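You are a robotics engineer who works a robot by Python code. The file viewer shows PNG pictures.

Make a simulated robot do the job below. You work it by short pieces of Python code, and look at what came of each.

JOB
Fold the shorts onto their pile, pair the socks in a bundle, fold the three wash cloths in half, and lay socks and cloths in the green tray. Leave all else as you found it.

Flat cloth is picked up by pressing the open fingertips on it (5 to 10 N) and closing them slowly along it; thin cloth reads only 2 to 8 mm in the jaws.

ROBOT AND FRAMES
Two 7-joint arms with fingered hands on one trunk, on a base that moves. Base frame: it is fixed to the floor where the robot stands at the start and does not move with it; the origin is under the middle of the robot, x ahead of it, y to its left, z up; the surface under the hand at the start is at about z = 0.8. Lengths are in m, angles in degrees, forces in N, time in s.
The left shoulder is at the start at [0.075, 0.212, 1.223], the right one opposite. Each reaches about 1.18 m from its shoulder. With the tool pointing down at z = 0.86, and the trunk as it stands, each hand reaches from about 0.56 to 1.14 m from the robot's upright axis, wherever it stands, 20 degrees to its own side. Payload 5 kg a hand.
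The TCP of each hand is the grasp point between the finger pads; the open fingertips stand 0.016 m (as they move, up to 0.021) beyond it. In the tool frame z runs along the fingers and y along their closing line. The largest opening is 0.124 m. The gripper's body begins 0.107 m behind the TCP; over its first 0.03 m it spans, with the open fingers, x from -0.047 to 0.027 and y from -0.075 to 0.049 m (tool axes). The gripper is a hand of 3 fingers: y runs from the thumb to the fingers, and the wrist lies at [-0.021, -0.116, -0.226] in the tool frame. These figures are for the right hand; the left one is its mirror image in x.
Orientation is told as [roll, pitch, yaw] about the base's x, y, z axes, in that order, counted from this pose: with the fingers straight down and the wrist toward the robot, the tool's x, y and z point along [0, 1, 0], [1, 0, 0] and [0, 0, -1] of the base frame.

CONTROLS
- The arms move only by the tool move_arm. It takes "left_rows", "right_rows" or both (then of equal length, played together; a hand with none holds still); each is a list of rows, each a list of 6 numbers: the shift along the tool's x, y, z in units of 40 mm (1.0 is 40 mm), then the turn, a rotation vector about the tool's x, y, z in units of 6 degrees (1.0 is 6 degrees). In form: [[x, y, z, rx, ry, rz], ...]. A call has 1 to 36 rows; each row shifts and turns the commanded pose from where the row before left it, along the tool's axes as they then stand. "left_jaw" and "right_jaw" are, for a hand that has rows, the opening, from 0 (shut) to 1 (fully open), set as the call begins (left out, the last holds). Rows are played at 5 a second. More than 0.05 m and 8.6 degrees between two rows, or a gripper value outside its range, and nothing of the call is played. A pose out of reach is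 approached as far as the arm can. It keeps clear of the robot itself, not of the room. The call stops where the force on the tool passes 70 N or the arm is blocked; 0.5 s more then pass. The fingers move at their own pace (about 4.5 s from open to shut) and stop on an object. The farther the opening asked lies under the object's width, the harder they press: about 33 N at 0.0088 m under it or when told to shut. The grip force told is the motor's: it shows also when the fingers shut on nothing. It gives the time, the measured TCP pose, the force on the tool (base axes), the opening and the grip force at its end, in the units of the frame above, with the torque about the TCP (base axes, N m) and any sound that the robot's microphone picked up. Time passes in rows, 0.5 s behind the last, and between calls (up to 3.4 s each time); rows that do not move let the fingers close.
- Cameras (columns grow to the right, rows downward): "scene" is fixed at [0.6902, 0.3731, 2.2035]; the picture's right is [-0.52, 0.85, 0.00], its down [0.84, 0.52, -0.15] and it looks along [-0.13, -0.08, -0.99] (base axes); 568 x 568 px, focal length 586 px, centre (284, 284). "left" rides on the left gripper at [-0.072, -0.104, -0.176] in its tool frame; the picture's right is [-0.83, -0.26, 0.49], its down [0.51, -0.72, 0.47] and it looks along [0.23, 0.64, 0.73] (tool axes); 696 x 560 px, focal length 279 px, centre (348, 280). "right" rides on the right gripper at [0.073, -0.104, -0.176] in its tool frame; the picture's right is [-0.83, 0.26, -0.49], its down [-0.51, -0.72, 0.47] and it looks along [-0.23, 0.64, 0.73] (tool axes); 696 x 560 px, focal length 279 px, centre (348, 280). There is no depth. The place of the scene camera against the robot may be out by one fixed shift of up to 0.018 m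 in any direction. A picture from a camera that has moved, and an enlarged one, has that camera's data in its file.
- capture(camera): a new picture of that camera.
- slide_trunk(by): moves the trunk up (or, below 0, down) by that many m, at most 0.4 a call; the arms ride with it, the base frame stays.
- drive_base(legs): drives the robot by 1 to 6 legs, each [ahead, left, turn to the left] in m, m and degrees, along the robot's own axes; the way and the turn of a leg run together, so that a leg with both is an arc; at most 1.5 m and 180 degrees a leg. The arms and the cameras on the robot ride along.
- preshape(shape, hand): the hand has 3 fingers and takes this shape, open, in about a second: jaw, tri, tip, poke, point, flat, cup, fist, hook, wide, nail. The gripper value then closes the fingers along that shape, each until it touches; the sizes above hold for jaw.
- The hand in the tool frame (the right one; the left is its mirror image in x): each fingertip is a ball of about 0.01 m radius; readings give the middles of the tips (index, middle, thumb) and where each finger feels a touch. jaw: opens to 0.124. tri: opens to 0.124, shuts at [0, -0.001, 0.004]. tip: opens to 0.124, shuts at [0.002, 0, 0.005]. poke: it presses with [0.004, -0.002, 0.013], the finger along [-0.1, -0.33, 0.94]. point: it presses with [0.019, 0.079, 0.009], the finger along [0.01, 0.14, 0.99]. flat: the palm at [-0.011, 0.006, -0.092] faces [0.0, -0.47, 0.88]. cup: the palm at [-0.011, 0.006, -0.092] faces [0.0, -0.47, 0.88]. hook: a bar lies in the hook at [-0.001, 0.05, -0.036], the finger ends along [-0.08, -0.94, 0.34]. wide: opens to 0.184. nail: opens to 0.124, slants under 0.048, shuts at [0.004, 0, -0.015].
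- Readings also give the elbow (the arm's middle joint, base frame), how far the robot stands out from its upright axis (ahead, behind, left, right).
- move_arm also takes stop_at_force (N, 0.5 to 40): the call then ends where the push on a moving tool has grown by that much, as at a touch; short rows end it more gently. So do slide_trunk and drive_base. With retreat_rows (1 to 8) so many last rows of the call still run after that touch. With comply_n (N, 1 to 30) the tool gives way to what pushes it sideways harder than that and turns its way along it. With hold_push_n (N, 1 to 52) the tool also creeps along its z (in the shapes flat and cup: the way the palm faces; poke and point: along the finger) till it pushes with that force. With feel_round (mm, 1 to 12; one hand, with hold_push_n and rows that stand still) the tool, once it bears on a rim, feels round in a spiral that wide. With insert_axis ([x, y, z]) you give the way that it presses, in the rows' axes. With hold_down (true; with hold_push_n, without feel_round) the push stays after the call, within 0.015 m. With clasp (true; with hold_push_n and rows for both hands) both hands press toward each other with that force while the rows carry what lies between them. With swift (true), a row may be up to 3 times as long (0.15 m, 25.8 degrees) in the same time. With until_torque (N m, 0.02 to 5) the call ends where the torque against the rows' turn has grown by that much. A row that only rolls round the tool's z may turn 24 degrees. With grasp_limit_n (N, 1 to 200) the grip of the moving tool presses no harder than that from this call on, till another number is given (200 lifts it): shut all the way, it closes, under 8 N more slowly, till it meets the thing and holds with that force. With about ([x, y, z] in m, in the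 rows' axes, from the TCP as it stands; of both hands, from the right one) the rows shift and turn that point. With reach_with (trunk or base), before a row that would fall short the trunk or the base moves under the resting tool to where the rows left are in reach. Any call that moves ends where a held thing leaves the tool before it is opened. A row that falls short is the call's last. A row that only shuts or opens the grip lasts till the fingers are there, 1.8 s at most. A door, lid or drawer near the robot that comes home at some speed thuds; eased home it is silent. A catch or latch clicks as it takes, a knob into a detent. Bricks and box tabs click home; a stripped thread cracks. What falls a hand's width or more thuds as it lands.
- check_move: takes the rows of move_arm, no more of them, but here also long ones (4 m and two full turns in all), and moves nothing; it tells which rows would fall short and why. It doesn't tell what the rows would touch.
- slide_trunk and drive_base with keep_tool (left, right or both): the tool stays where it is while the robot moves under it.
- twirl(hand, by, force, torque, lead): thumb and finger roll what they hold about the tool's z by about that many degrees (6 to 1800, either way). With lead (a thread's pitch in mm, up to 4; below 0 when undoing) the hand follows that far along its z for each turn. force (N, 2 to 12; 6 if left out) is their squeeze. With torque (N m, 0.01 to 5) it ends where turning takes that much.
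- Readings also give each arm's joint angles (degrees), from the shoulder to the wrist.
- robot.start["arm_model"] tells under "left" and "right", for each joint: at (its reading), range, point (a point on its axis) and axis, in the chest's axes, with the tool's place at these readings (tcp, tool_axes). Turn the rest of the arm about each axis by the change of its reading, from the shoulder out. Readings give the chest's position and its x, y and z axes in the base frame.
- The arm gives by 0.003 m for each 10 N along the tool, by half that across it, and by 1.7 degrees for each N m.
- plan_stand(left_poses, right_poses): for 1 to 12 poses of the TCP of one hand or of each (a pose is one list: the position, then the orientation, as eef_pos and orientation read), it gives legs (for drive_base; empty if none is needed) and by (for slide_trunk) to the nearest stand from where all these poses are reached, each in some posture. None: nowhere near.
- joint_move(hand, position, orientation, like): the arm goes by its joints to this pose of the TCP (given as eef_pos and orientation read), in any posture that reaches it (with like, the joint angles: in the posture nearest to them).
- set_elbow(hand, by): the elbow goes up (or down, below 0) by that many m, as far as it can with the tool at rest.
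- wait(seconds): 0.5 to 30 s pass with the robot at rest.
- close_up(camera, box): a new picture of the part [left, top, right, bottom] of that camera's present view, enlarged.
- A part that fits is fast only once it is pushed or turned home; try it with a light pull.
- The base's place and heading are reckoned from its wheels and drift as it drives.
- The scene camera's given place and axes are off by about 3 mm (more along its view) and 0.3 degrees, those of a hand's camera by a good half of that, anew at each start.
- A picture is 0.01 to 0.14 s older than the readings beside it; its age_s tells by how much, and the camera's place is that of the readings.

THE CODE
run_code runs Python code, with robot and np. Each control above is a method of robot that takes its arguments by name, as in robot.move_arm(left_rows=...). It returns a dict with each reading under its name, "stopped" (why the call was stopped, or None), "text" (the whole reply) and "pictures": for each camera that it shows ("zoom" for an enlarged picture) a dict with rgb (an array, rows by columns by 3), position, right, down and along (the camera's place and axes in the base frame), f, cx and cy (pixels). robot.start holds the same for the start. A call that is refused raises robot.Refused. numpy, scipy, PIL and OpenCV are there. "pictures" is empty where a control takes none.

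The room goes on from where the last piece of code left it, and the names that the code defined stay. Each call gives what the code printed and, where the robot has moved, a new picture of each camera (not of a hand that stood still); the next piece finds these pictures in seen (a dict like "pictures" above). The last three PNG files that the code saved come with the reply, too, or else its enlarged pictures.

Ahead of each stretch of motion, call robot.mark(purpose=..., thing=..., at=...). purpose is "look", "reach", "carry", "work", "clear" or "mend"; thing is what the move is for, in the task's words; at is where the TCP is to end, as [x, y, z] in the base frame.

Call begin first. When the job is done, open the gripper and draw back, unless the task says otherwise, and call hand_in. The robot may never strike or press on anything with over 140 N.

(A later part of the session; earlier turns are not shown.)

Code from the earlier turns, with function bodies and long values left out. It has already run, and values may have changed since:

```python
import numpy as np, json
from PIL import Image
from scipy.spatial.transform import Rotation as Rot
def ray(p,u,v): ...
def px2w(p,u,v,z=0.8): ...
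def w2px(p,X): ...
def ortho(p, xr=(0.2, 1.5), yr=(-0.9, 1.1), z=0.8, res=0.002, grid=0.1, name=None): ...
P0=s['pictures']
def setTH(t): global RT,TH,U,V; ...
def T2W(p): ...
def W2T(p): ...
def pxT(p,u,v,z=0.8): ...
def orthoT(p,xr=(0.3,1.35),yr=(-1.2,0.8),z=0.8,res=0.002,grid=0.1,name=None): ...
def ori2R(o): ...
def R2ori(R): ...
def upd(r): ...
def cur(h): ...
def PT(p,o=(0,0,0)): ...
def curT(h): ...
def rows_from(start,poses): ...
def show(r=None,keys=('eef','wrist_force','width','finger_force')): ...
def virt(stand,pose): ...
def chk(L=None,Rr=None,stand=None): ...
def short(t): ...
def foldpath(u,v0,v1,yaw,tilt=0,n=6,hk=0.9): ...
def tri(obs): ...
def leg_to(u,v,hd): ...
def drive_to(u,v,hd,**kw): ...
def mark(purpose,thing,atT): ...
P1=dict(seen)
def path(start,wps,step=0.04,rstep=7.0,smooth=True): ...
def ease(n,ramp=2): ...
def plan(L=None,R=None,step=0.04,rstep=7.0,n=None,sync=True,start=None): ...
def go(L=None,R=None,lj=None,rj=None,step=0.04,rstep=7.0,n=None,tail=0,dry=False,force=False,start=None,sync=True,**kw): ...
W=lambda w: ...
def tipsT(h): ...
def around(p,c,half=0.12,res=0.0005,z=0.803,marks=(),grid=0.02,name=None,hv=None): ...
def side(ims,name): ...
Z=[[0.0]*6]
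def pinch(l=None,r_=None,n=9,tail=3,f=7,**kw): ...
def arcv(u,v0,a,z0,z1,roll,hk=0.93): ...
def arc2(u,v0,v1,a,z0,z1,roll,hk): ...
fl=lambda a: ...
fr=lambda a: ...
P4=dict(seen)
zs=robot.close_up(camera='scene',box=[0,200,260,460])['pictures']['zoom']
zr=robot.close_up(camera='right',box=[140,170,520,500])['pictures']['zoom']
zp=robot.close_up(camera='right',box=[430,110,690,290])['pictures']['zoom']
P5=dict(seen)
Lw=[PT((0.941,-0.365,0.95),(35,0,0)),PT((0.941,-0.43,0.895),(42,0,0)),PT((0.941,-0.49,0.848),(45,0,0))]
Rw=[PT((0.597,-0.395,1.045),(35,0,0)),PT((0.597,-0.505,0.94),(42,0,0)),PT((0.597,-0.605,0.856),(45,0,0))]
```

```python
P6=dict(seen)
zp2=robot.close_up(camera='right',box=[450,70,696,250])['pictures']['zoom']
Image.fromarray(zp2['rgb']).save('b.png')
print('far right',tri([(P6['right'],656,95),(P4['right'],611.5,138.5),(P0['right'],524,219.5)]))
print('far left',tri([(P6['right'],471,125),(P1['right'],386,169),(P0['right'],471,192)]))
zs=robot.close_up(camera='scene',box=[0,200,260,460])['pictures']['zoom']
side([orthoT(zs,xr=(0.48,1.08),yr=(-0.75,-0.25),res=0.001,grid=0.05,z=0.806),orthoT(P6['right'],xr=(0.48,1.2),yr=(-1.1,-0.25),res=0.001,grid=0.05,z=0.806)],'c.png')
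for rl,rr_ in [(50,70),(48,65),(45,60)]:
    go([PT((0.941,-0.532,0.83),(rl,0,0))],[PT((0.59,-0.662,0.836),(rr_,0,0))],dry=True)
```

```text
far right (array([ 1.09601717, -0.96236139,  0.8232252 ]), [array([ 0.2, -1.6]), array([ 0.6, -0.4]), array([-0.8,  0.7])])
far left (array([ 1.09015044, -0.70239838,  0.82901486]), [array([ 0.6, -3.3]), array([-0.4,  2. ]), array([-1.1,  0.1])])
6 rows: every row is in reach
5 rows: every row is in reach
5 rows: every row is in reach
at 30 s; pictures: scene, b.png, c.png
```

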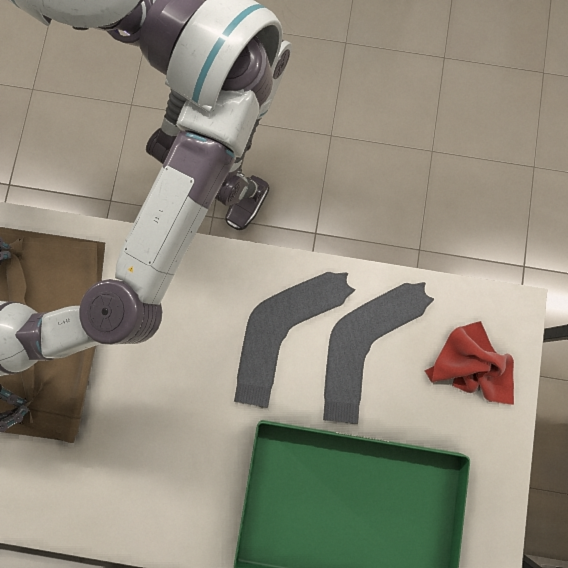

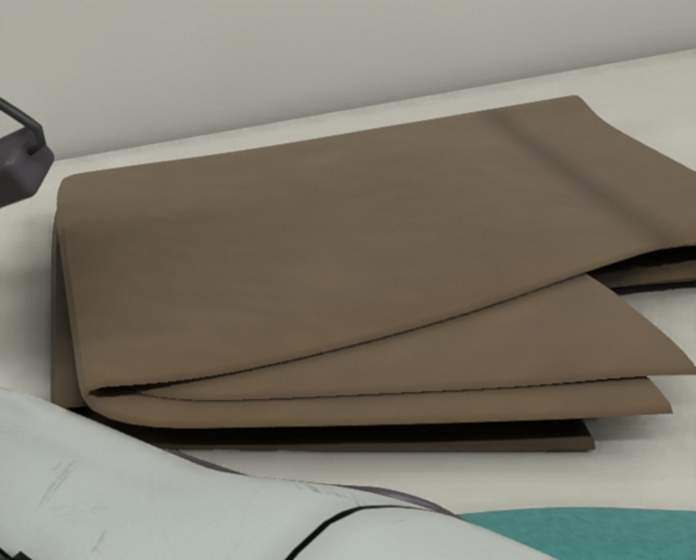

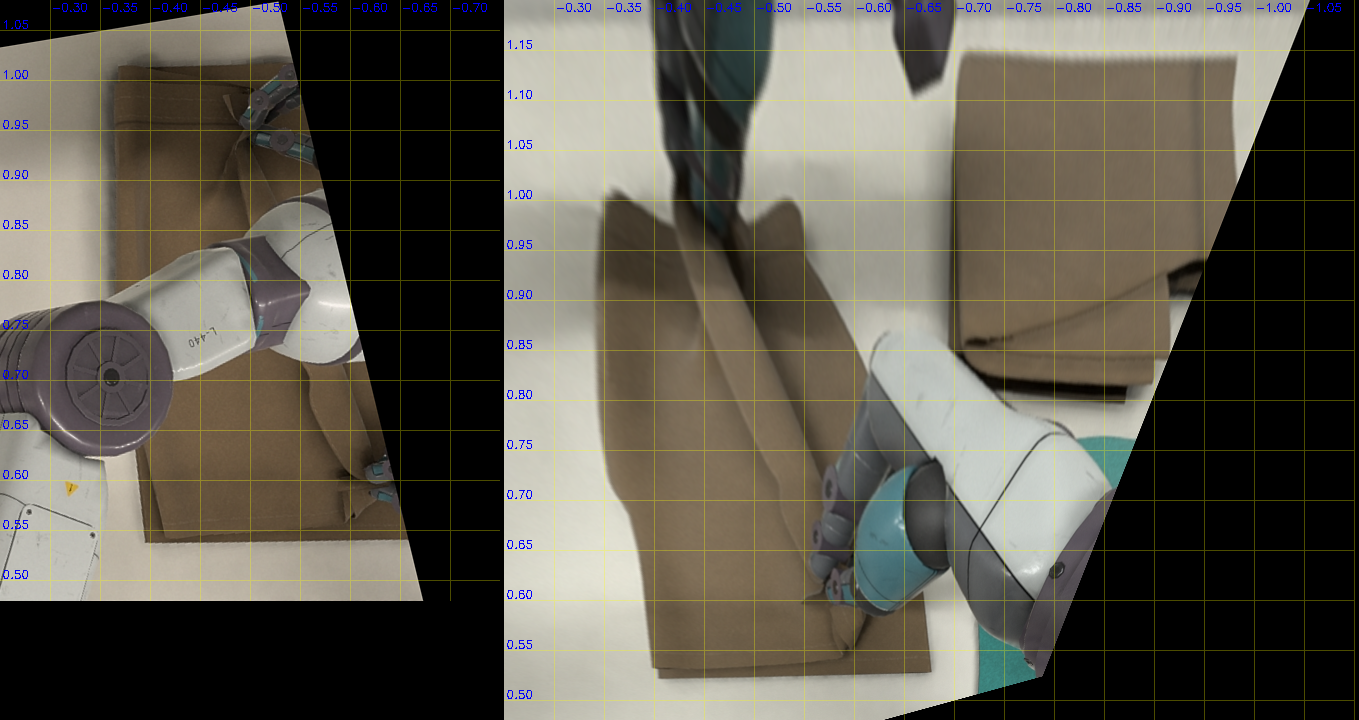

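```python
r=go([PT((0.944,-0.524,0.831),(52,0,0))],[PT((0.592,-0.655,0.838),(70,0,0))],step=0.02,rstep=5); show()
```

```text
t 31.8 stopped: None
left T [ 0.9435 -0.5247  0.8309] [52.1 -0.2 -0.1] F [-3.7 -1.4  1.1] w 0.0 grip 32.9 q [107.0, 2.6, -103.1, 50.4, 38.2, -105.7, 56.6] elbow [ 0.68 -0.29  1.12]
right T [ 0.5927 -0.6548  0.8389] [69.7  0.2 -0.1] F [4.7 1.5 0. ] w 0.0 grip 32.8 q [55.8, 58.8, -47.7, 98.7, 137.3, -44.2, -10.6] elbow [ 0.05 -0.89  0.99]
base T [ 0.102 -0.243] -25.2 chest [ 0.153 -0.269  1.233]
at 32 s; pictures: scene, right, left
```

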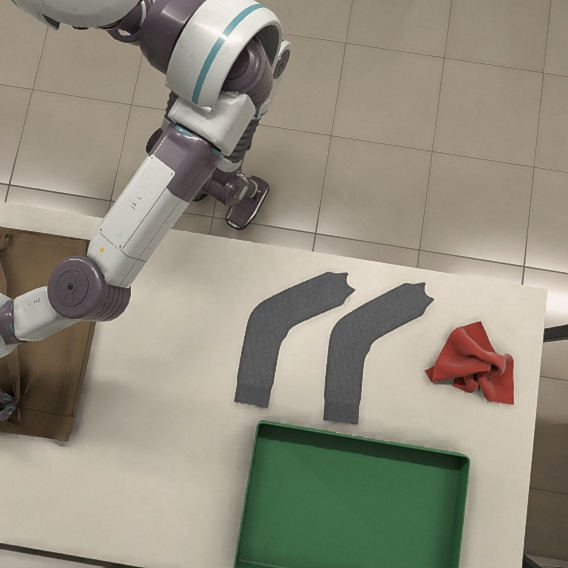

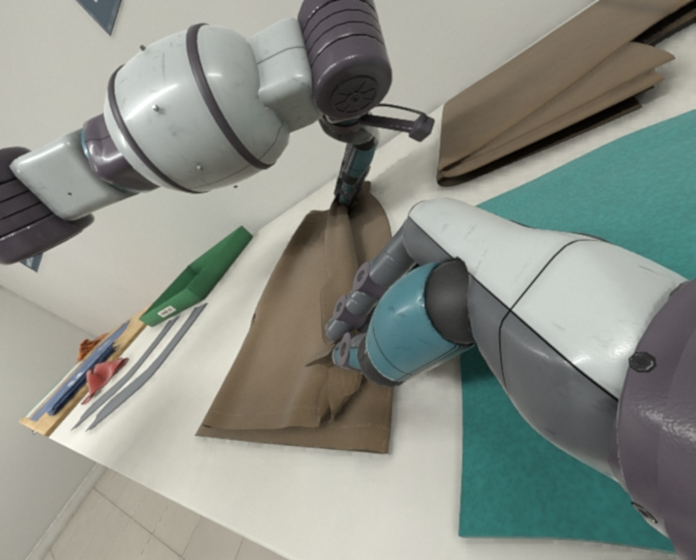

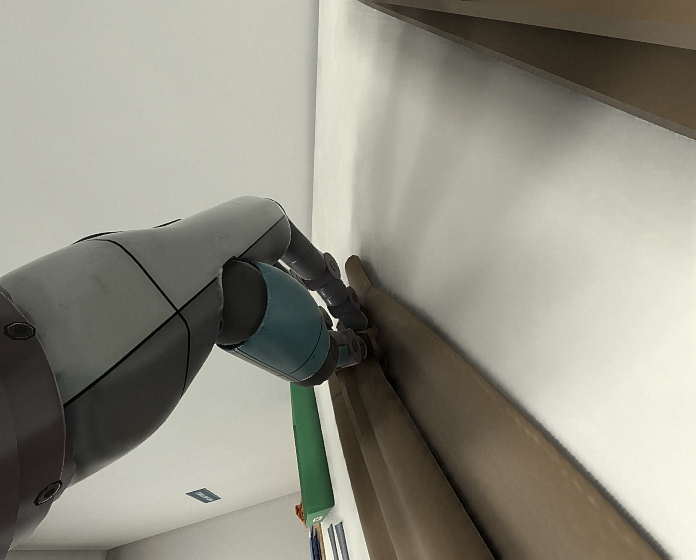

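```python
P7=dict(seen)
zs=robot.close_up(camera='scene',box=[0,200,260,460])['pictures']['zoom']
side([orthoT(zs,xr=(0.48,1.08),yr=(-0.75,-0.25),res=0.001,grid=0.05,z=0.806),orthoT(P7['right'],xr=(0.45,1.2),yr=(-1.1,-0.25),res=0.001,grid=0.05,z=0.806)],'c.png')
zr=robot.close_up(camera='right',box=[180,170,470,470])['pictures']['zoom']
Image.fromarray(zr['rgb']).save('a.png')
zq=robot.close_up(camera='right',box=[0,300,200,460])['pictures']['zoom']
Image.fromarray(zq['rgb']).save('b.png')
```

```text
at 32 s; pictures: c.png, a.png, b.png
```

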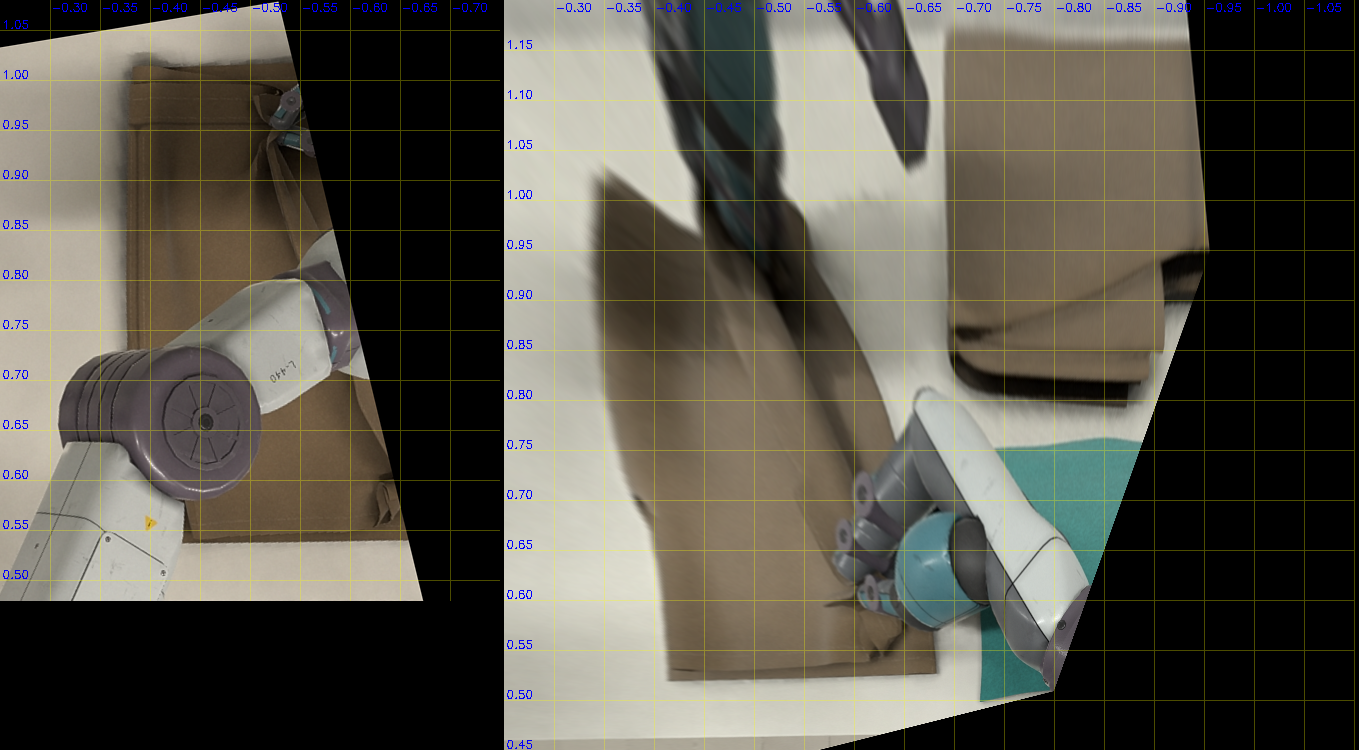

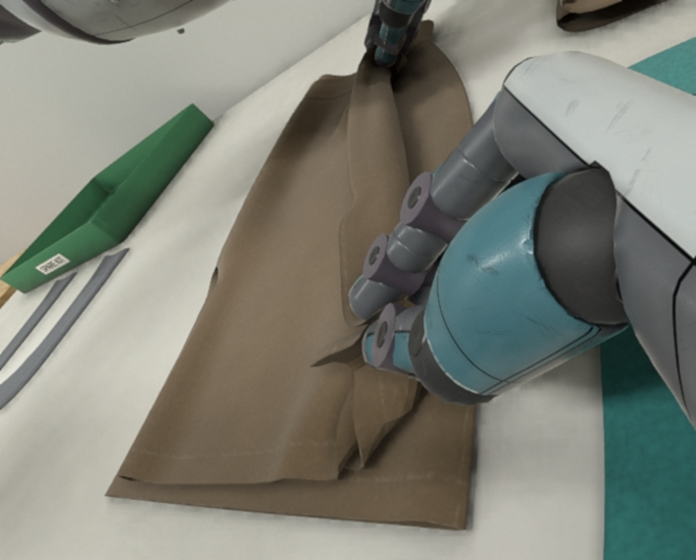

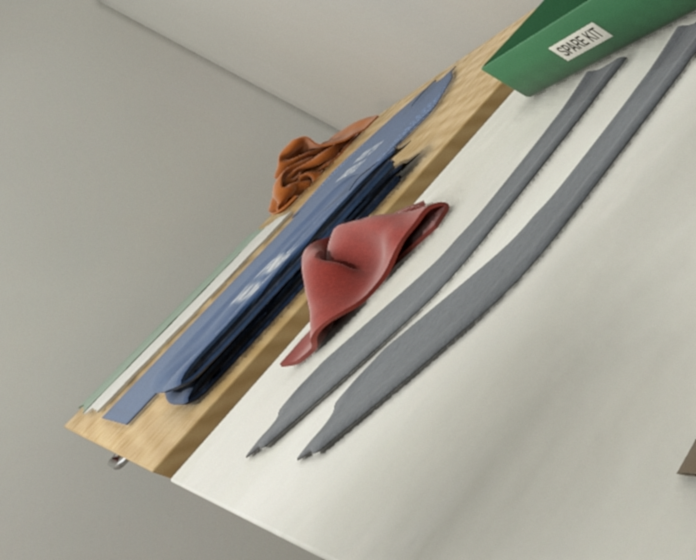

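```python
mark('clear','shorts',(0.93,-0.57,0.94))
r=upd(robot.move_arm(left_rows=Z*5,right_rows=Z*5,left_jaw=W(0.04),right_jaw=W(0.04)))
r=go([PT((0.944,-0.555,0.852),(48,0,0)),PT((0.93,-0.57,0.94),(20,0,0))],[PT((0.592,-0.69,0.853),(62,0,0)),PT((0.60,-0.70,0.96),(20,0,0))],step=0.03); show()
```

```text
t 37.1 stopped: None
left T [ 0.9315 -0.5683  0.9402] [20.   0.3 -0.1] F [0.2 0.  0. ] w 0.0408 grip 0.0 q [111.2, 16.1, -86.4, 73.6, 43.2, -100.6, 71.8] elbow [ 0.72 -0.19  1.17]
right T [ 0.5997 -0.7003  0.9594] [20.  -0.1  0.3] F [-0.1 -0.8  0.3] w 0.0412 grip 0.0 q [84.8, 67.7, -58.4, 119.7, 80.8, -54.6, 29.0] elbow [ 0.07 -0.94  1.12]
base T [ 0.102 -0.243] -25.2 chest [ 0.153 -0.269  1.234]
at 37 s; pictures: scene, right, left
```

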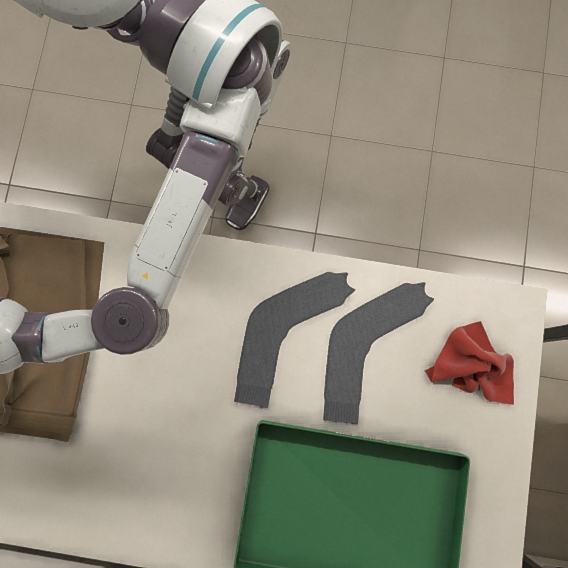

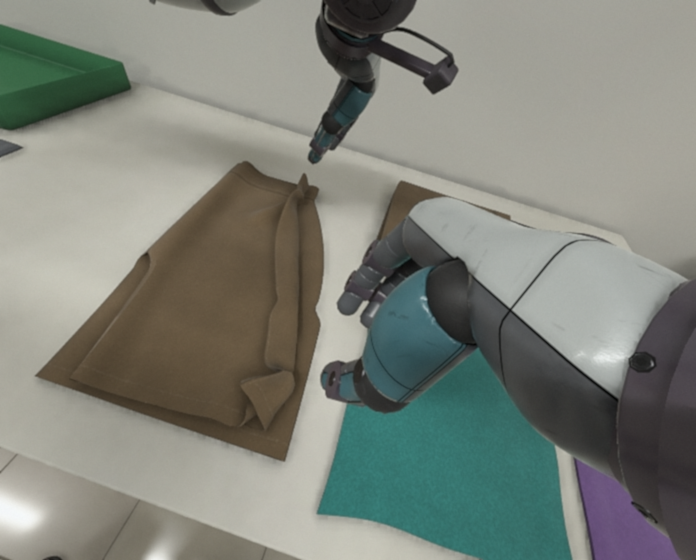

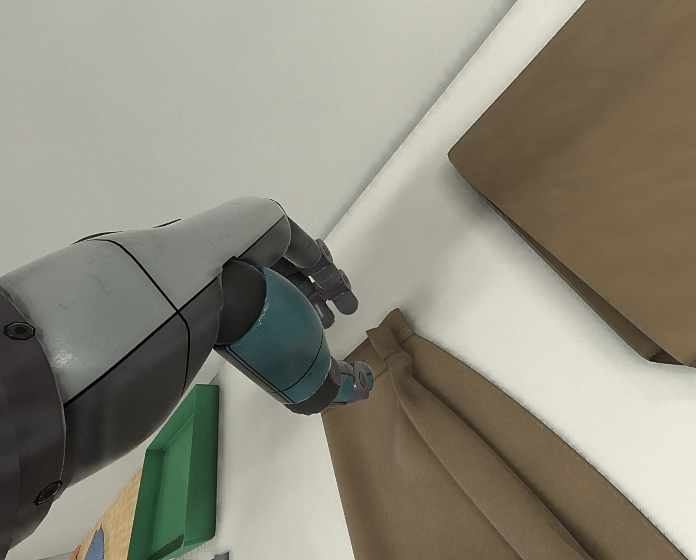

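```python
P8=dict(seen)
zs=robot.close_up(camera='scene',box=[0,200,260,460])['pictures']['zoom']
zr=robot.close_up(camera='right',box=[20,140,400,480])['pictures']['zoom']
Image.fromarray(zr['rgb']).save('a.png')
zl=robot.close_up(camera='left',box=[300,280,640,560])['pictures']['zoom']
Image.fromarray(zl['rgb']).save('b.png')
side([orthoT(zs,xr=(0.48,1.08),yr=(-0.75,-0.3),res=0.001,grid=0.05,z=0.808),orthoT(zr,xr=(0.48,1.08),yr=(-0.75,-0.3),res=0.001,grid=0.05,z=0.808),orthoT(zl,xr=(0.48,1.08),yr=(-0.75,-0.3),res=0.001,grid=0.05,z=0.808)],'c.png')
```

```text
at 37 s; pictures: a.png, b.png, c.png
```

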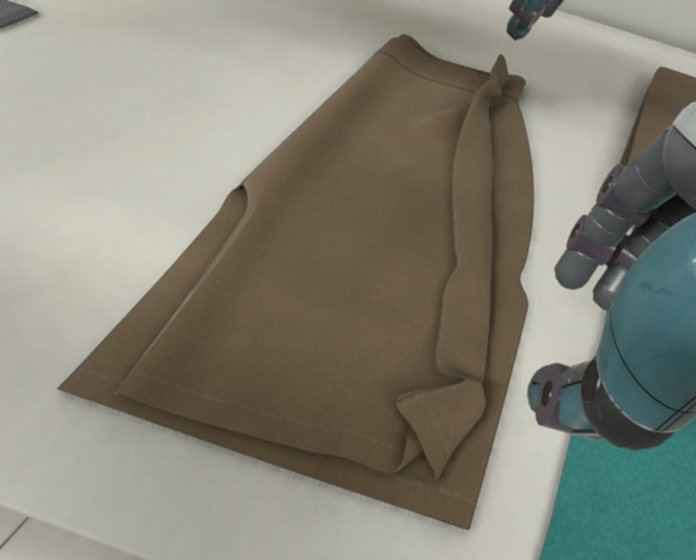

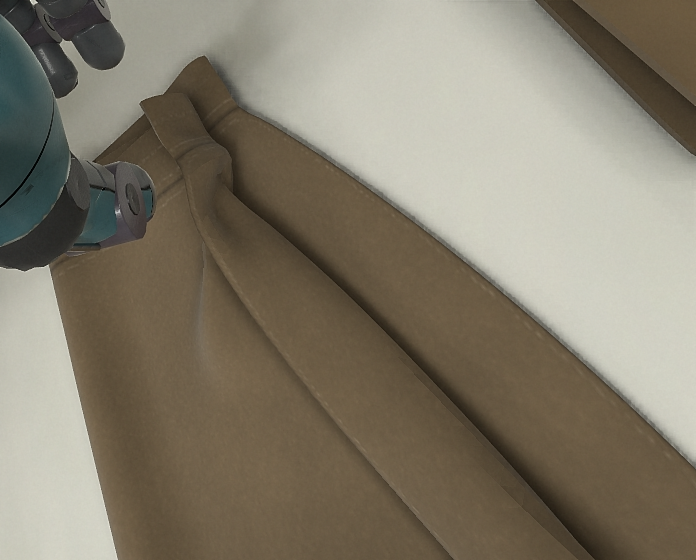

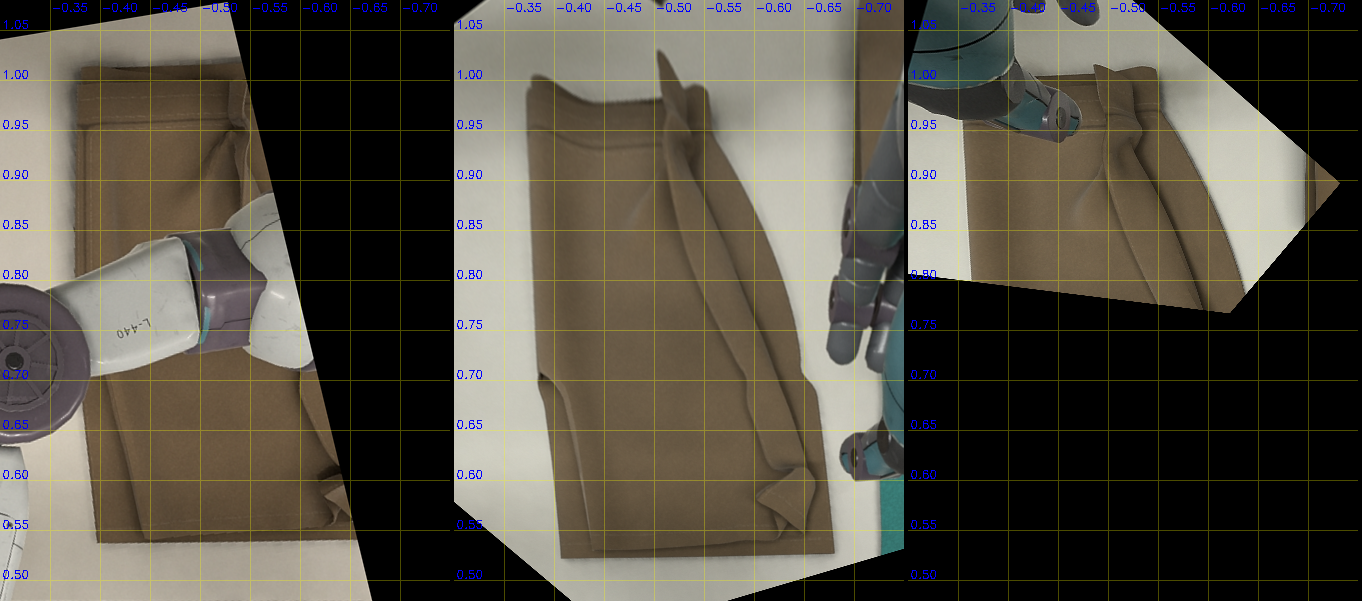

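```python
z1=robot.close_up(camera='scene',box=[0,210,95,305])['pictures']['zoom']
z2=robot.close_up(camera='right',box=[210,340,330,460])['pictures']['zoom']
z3=robot.close_up(camera='left',box=[345,295,455,405])['pictures']['zoom']
z4=robot.close_up(camera='right',box=[250,150,366,243])['pictures']['zoom']
z5=robot.close_up(camera='scene',box=[0,370,95,465])['pictures']['zoom']
side([z1['rgb'],z2['rgb']],'a.png'); side([z3['rgb'],z4['rgb']],'b.png'); side([z5['rgb']],'c.png')
print(tri([(zl,141,103),(zr,502,56)]))
```

```text
(array([ 0.99354368, -0.51392282,  0.83405475]), [array([ 9.8, -1.4]), array([-2.9, -4.4])])
at 37 s; pictures: a.png, b.png, c.png
```

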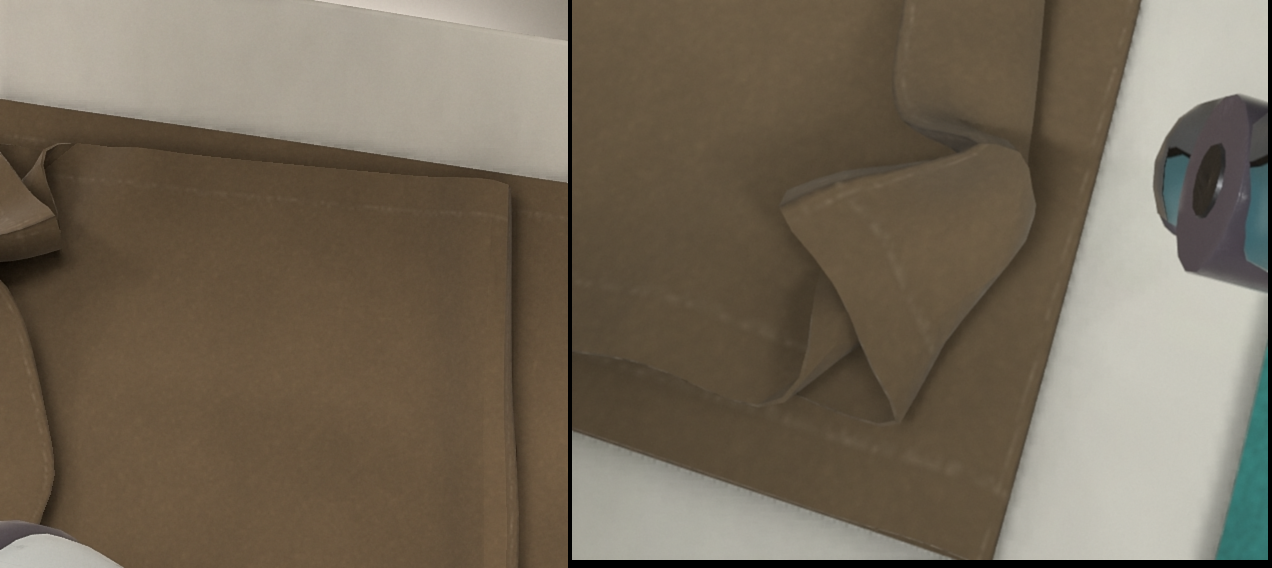

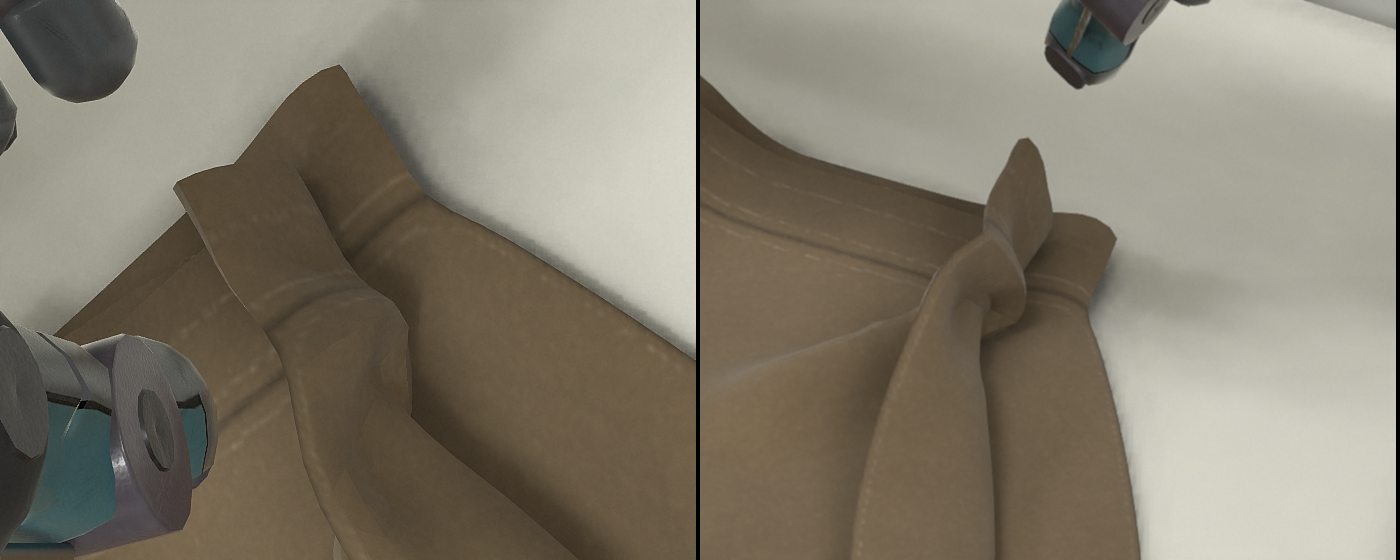

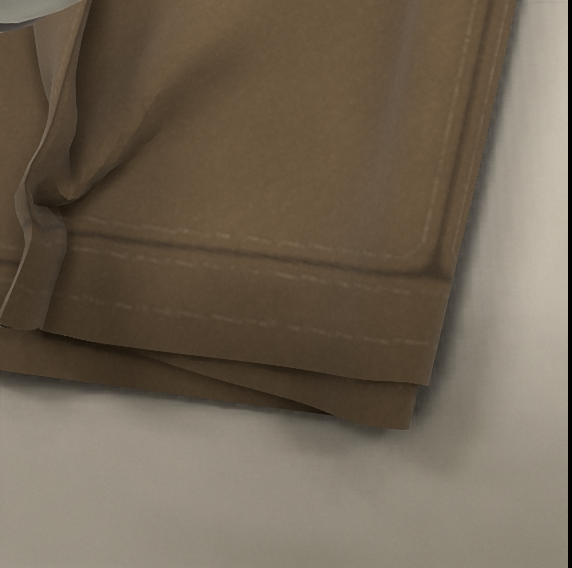

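```python
OFF=np.array([-0.009,0.0,0.0])  # scene camera -> robot's reckoning, table frame
def S(p):
    q=dict(p); q['position']=np.array(p['position'])+T2W(OFF); return q
print('hem tip',tri([(S(z1),55,218),(z2,208,207)]))
print('hem edge kink',tri([(S(z1),47,150),(z2,215,398)]))
print('waist tip',tri([(z3,174,187),(z4,325,138),(S(z5),0,322)]))
print('waistband low',tri([(z3,265,330),(z4,285,232),(S(z5),25,250)]))
print('waist roll',tri([(z3,408,330),(z4,325,290)]))
for nm,uv in dict(tip=(208,207),ridge=(420,145),hemfold=(327,422),flapend=(330,120),right=(462,205)).items():
    print(nm,[np.round(pxT(z2,*uv,z=z)[:2],3) for z in (0.81,0.82,0.83)])
```

```text
hem tip (array([ 0.57749816, -0.60937444,  0.83249096]), [array([ 4.9, -5.1]), array([10.4, -9.1])])
hem edge kink (array([ 0.54674345, -0.62722588,  0.81582961]), [array([ 6.6, -8.4]), array([ 15.9, -16.5])])
waist tip (array([ 0.98216758, -0.52291621,  0.84811931]), [array([27.2,  6. ]), array([  8.5, -23.9]), array([14.5, -2.9])])
waistband low (array([ 0.9519166 , -0.52317779,  0.83264352]), [array([ 29.6, -11.2]), array([ 12.1, -30.2]), array([ 26.5, -14.2])])
waist roll (array([ 0.94480896, -0.53592525,  0.80914955]), [array([ 6.1, -1.4]), array([-3.1, -3.1])])
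tip [array([ 0.581, -0.602]), array([ 0.578, -0.605]), array([ 0.576, -0.608])]
ridge [array([ 0.612, -0.644]), array([ 0.608, -0.645]), array([ 0.605, -0.646])]
hemfold [array([ 0.547, -0.65 ]), array([ 0.545, -0.651]), array([ 0.544, -0.652])]
flapend [array([ 0.61, -0.62]), array([ 0.607, -0.622]), array([ 0.603, -0.624])]
right [array([ 0.601, -0.66 ]), array([ 0.598, -0.661]), array([ 0.595, -0.661])]
at 37 s; pictures: none, as the robot has not moved
```

```python
def PR(p,roll=0,yaw=0,pitch=0):
    "hand yawed first, then tilted about the table's u (roll) and v (pitch)"
    R=Rot.from_euler('x',roll,degrees=True).as_matrix()@Rot.from_euler('y',pitch,degrees=True).as_matrix()@ori2R((0,0,yaw))
    return T2W(p),RT@R
for yl,yr in [(-90,90),(-90,-90),(-75,70)]:
  Lw=[PR((0.97,-0.52,0.90),0,yl),PR((0.97,-0.52,0.83),-5,yl),PR((0.98,-0.43,0.93),0,yl),PR((0.985,-0.33,0.97),0,yl),PR((0.985,-0.44,0.89),35,yl),PR((0.985,-0.53,0.832),55,yl)]
  Rw=[PR((0.58,-0.60,0.90),-30,yr),PR((0.578,-0.62,0.83),-30,yr),PR((0.56,-0.48,1.0),0,yr),PR((0.55,-0.34,1.08),0,yr),PR((0.55,-0.5,0.95),30,yr),PR((0.55,-0.65,0.83),45,yr)]
  print(yl,yr,short(chk(Lw,Rw)))
  print('  L',short(chk(Lw,None))); print('  R',short(chk(None,Rw)))
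```

```text
-90 90 left hand would fall short: row 6 (row 6: the arm is stretched; short by 0.026 m and 5.0 degrees; the last pose is in reach with the trunk moved by -0.1 m; with reach_with the robot looks for a place from which the rows are in reach)
  L left hand would fall short: row 6 (row 6: the arm is stretched; short by 0.026 m and 5.0 degrees; the last pose is in reach with the trunk moved by -0.1 m; with reach_with the robot looks for a place from which the rows are in reach)
  R every row is in reach
-90 -90 left hand would fall short: row 6 (row 6: the arm would meet the other arm; short by 0.03 m and 6.0 degrees; the last pose is in reach with the trunk moved by -0.1 m; with reach_with the robot looks for a place from which the rows are in reach) | right hand would fall short: row 3, 4, 5, 6 (row 3: joint 2, 6 at its end (1 is at the shoulder); short by 0.084 m and 11.0 degrees; another posture of the arm reaches the last pose; with reach_with the robot looks for a place from which the rows are in reach)
  L left hand would fall short: row 6 (row 6: the arm is stretched; short by 0.026 m and 5.0 degrees; the last pose is in reach with the trunk moved by -0.1 m; with reach_with the robot looks for a place from which the rows are in reach)
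  R right hand would fall short: row 3, 4, 5, 6 (row 3: joint 2, 6 at its end (1 is at the shoulder); short by 0.084 m and 11.0 degrees; another posture of the arm reaches the last pose; with reach_with the robot looks for a place from which the rows are in reach)
-75 70 every row is in reach
  L left hand would fall short: row 6 (row 6: the arm is stretched; short by 0.003 m and 1.0 degrees; the last pose is in reach with the trunk moved by -0.05 m; with reach_with the robot looks for a place from which the rows are in reach)
  R every row is in reach
at 37 s; pictures: scene
```

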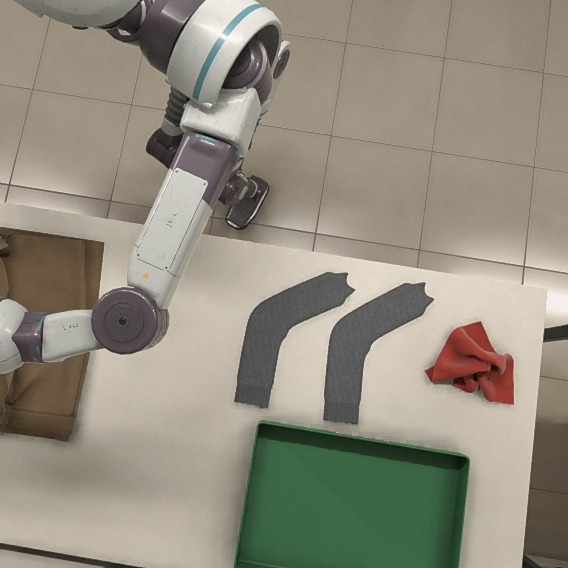

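```python
mark('mend','shorts',(0.97,-0.52,0.83))
r=go([PR((0.968,-0.515,0.885),-5,-85)],[PR((0.578,-0.592,0.878),-30,88)],lj=W(0.04),rj=W(0.04),rstep=8); show()
```

```text
t 40.6 stopped: None
left T [ 0.967  -0.5147  0.8845] [ -0.6  -4.9 -84.8] F [-0.1 -0.3 -0.2] w 0.0408 grip 0.0 q [100.4, 36.2, -74.2, 71.9, 96.7, -53.5, -33.2] elbow [ 0.72 -0.02  1.11]
right T [ 0.5779 -0.5916  0.8783] [-0.9 29.8 87.9] F [-0.1  0.2 -0.2] w 0.0412 grip 0.1 q [97.2, 42.1, -76.9, 118.0, 79.6, -89.9, -39.9] elbow [ 0.28 -0.89  1.09]
base T [ 0.102 -0.243] -25.2 chest [ 0.153 -0.269  1.233]
at 41 s; pictures: scene, right, left
```

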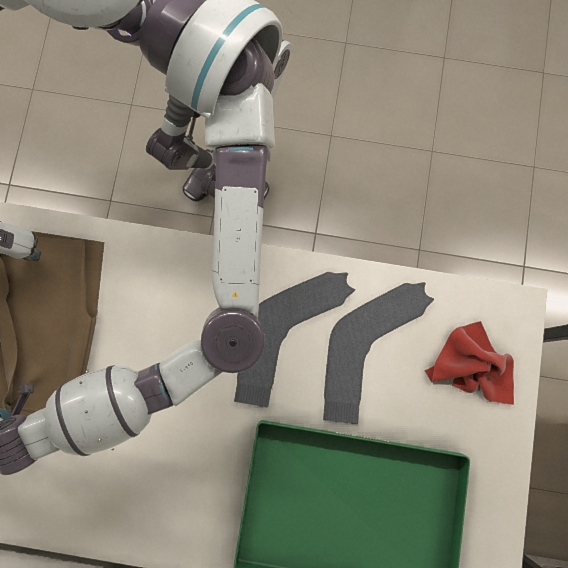

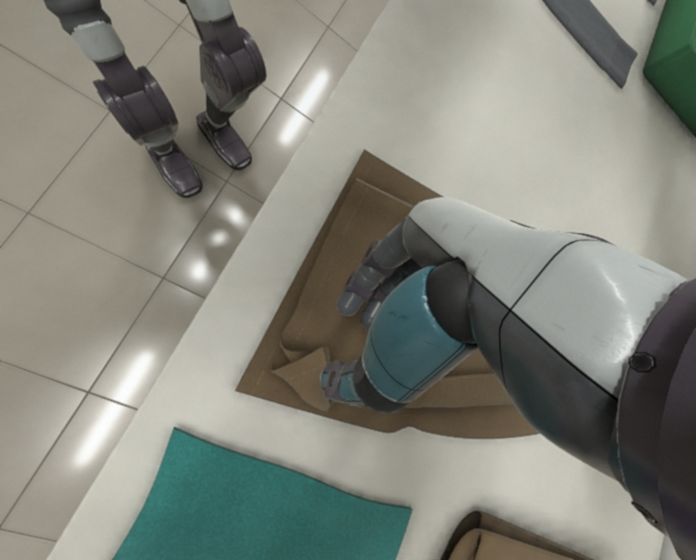

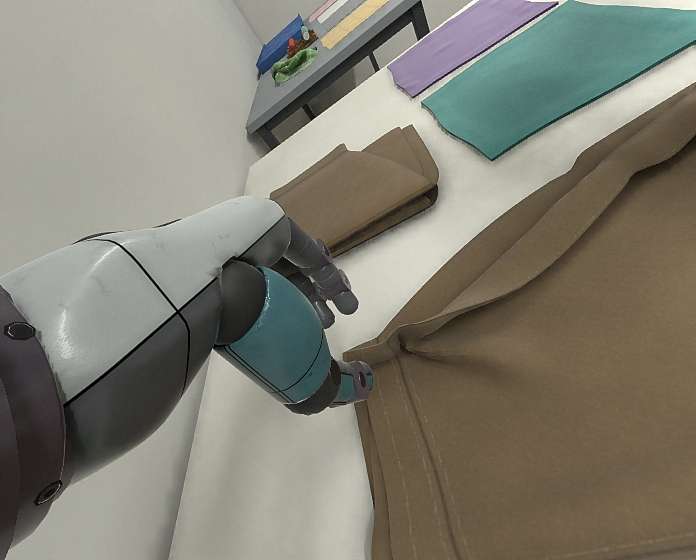

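```python
P9=dict(seen)
y1=robot.close_up(camera='left',box=[320,280,436,396])['pictures']['zoom']
y2=robot.close_up(camera='right',box=[255,310,371,426])['pictures']['zoom']
side([y1['rgb'],y2['rgb']],'a.png')
print(y1['rgb'].shape)
print('hem tip',tri([(P9['right'],325,347.5),(z2,208,207)]))
print('waist tip',tri([(P9['left'],343.5,353.5),(z3,174,187)]))
print(tipsT('left'),tipsT('right'))
```

```text
(560, 696, 3)
hem tip (array([ 0.57654665, -0.60762183,  0.83135826]), [array([-1.3, -0.5]), array([ 1.7, -6. ])])
waist tip (array([ 0.9853376 , -0.5210794 ,  0.85501792]), [array([ 1.8, -0. ]), array([-3.8, -6. ])])
[[ 0.96053608 -0.54587234  0.8818867 ]
 [ 0.9854814  -0.54186395  0.88217597]
 [ 0.96460553 -0.48432514  0.87957352]] [[ 0.57024028 -0.56771657  0.85888557]
 [ 0.59310561 -0.56913315  0.85928529]
 [ 0.57679987 -0.61960424  0.89170922]]
at 41 s; pictures: a.png
```

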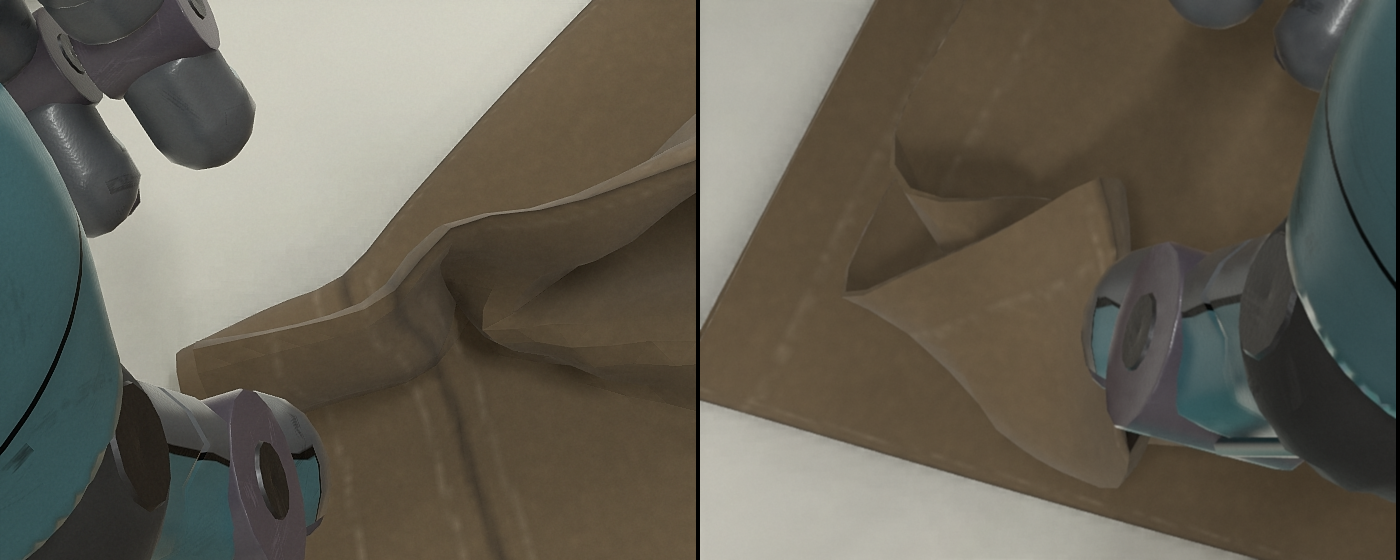

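```python
r=go([PR((0.967,-0.525,0.836),-5,-88)],[PR((0.578,-0.611,0.841),-30,88)],step=0.02); show()
r=go([PR((0.967,-0.526,0.835),-5,-88)],[PR((0.578,-0.626,0.834),-30,88)],lj=0,rj=0,n=6,tail=3); show()
print(r['left_fingertips'],r['right_fingertips'])
y1=robot.close_up(camera='left',box=[290,270,430,410])['pictures']['zoom']
y2=robot.close_up(camera='right',box=[265,280,405,420])['pictures']['zoom']
side([y1['rgb'],y2['rgb']],'a.png')
```

```text
t 42.1 stopped: None
left T [ 0.9681 -0.5253  0.8363] [ -0.3  -4.9 -88.1] F [ 0.   0.  -0.2] w 0.0408 grip 0.0 q [97.2, 33.1, -72.9, 67.0, 97.8, -53.3, -40.6] elbow [ 0.71 -0.04  1.08]
right T [ 0.5775 -0.6111  0.8408] [-1.3 30.2 87.5] F [ 0.2 -0.3  0.1] w 0.0412 grip 0.1 q [95.2, 43.8, -78.8, 116.5, 76.6, -86.9, -42.6] elbow [ 0.26 -0.89  1.08]
base T [ 0.102 -0.243] -25.2 chest [ 0.153 -0.269  1.233]
t 44.3 stopped: None
left T [ 0.9666 -0.5255  0.8355] [ -0.2  -4.9 -88.1] F [-0.4  0.1  0. ] w 0.0 grip 33.4 q [97.1, 33.2, -73.0, 67.2, 97.6, -53.1, -40.5] elbow [ 0.71 -0.04  1.08]
right T [ 0.5783 -0.6259  0.8336] [-1.4 30.1 87.5] F [-0.1  0.1 -0.2] w 0.0 grip 29.5 q [94.7, 44.9, -78.7, 115.6, 76.5, -86.2, -44.6] elbow [ 0.25 -0.89  1.08]
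base T [ 0.102 -0.243] -25.2 chest [ 0.153 -0.269  1.232]
>> left_mean force: [-0.3, -0.08, -0.03]
>> right_mean force: [-0.06, 0.09, -0.19]
[[-0.0076, 0.0044, 0.0055], [0.0167, 0.0023, 0.0052], [-0.0002, -0.0139, 0.0055]] [[0.0092, 0.0045, 0.0055], [-0.016, 0.0046, 0.0044], [-0.0003, -0.013, 0.0049]]
at 44 s; pictures: scene, right, left, a.png
```

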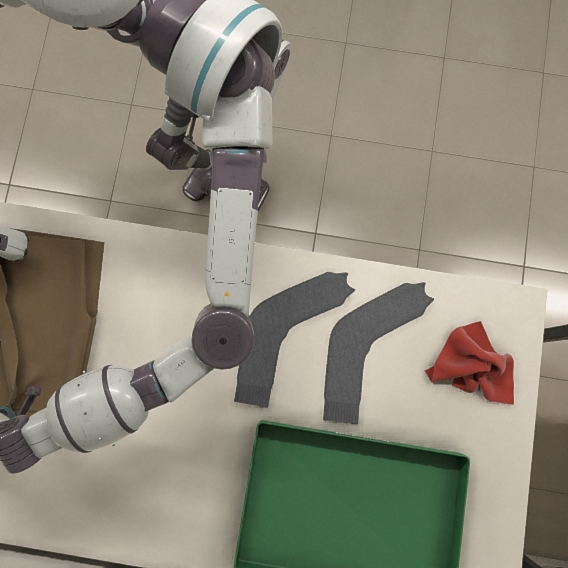

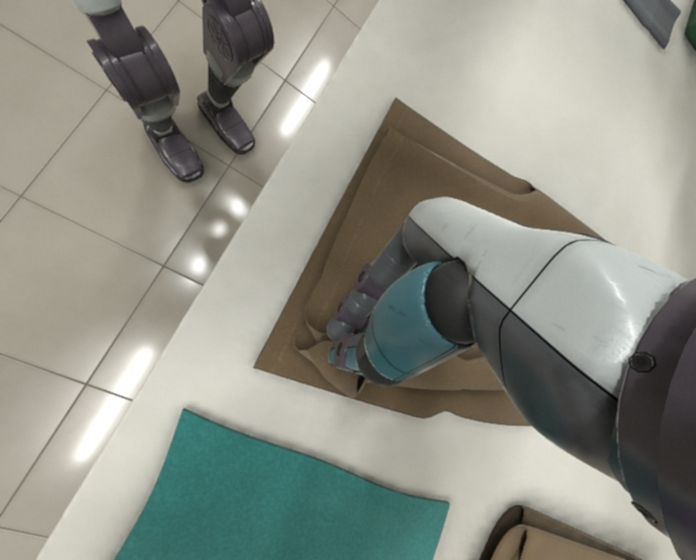

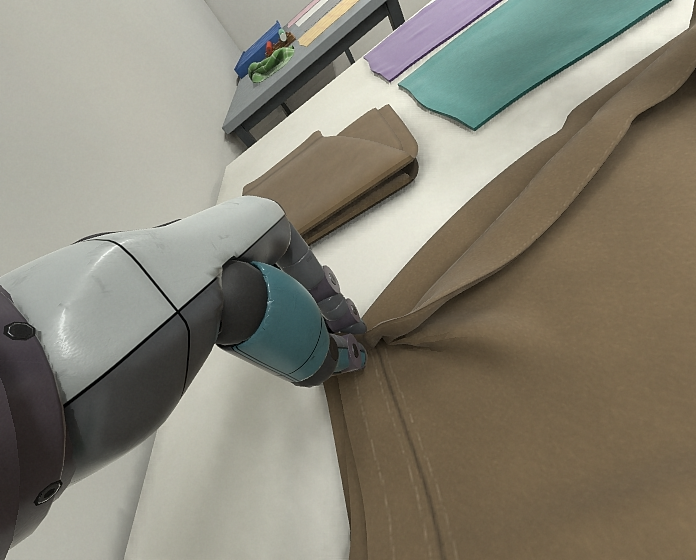

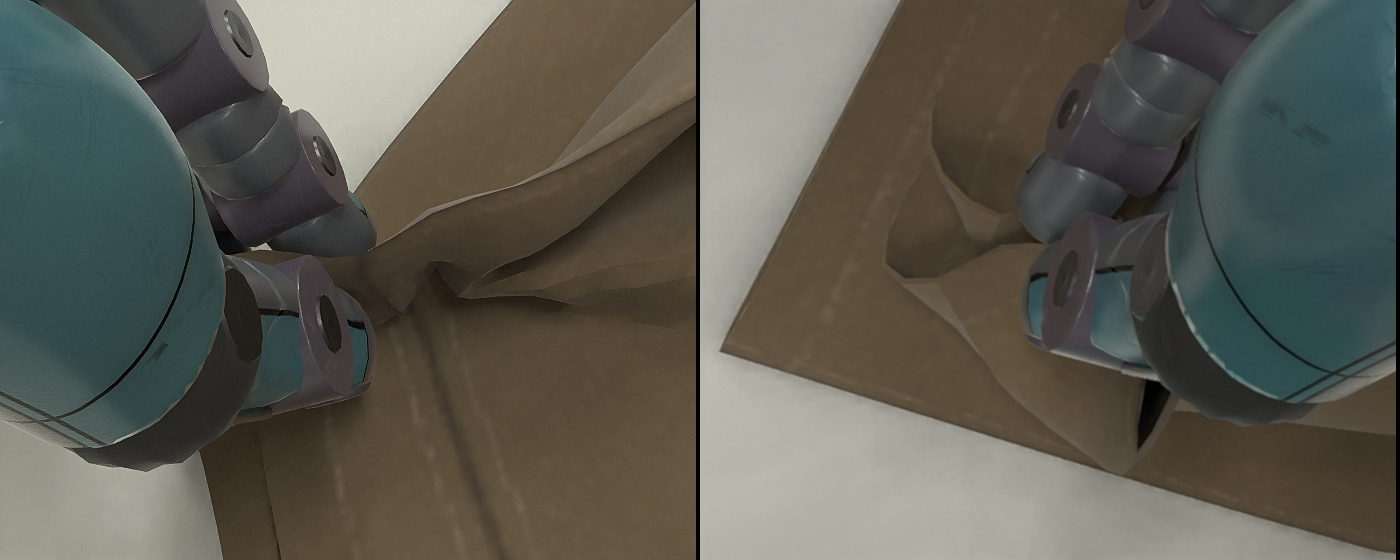

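```python
mark('mend','shorts',(0.98,-0.335,0.98))
Lw=[PR((0.972,-0.49,0.885),0,-88),PR((0.978,-0.41,0.96),0,-88),PR((0.98,-0.335,0.98),0,-88)]
Rw=[PR((0.56,-0.58,0.93),-15,88,-10),PR((0.55,-0.45,1.055),0,88,-22),PR((0.548,-0.345,1.088),0,88,-28)]
r=go(Lw,Rw,step=0.03); show()
```

```text
t 48.1 stopped: None
left T [ 0.9781 -0.3348  0.9794] [  0.2  -0.1 -88. ] F [-0.7 -0.1 -0.5] w 0.0 grip 33.2 q [105.0, 52.1, -71.3, 80.7, 103.2, -66.8, -39.8] elbow [0.69 0.11 1.16]
right T [ 0.5484 -0.3455  1.0899] [-27.5  -1.1  88.2] F [ 1.  -0.5  0.4] w 0.0 grip 33.5 q [103.3, 33.9, -62.7, 139.5, 79.7, -68.7, -18.6] elbow [ 0.35 -0.86  1.13]
base T [ 0.102 -0.243] -25.2 chest [ 0.153 -0.269  1.233]
at 48 s; pictures: scene, right, left
```

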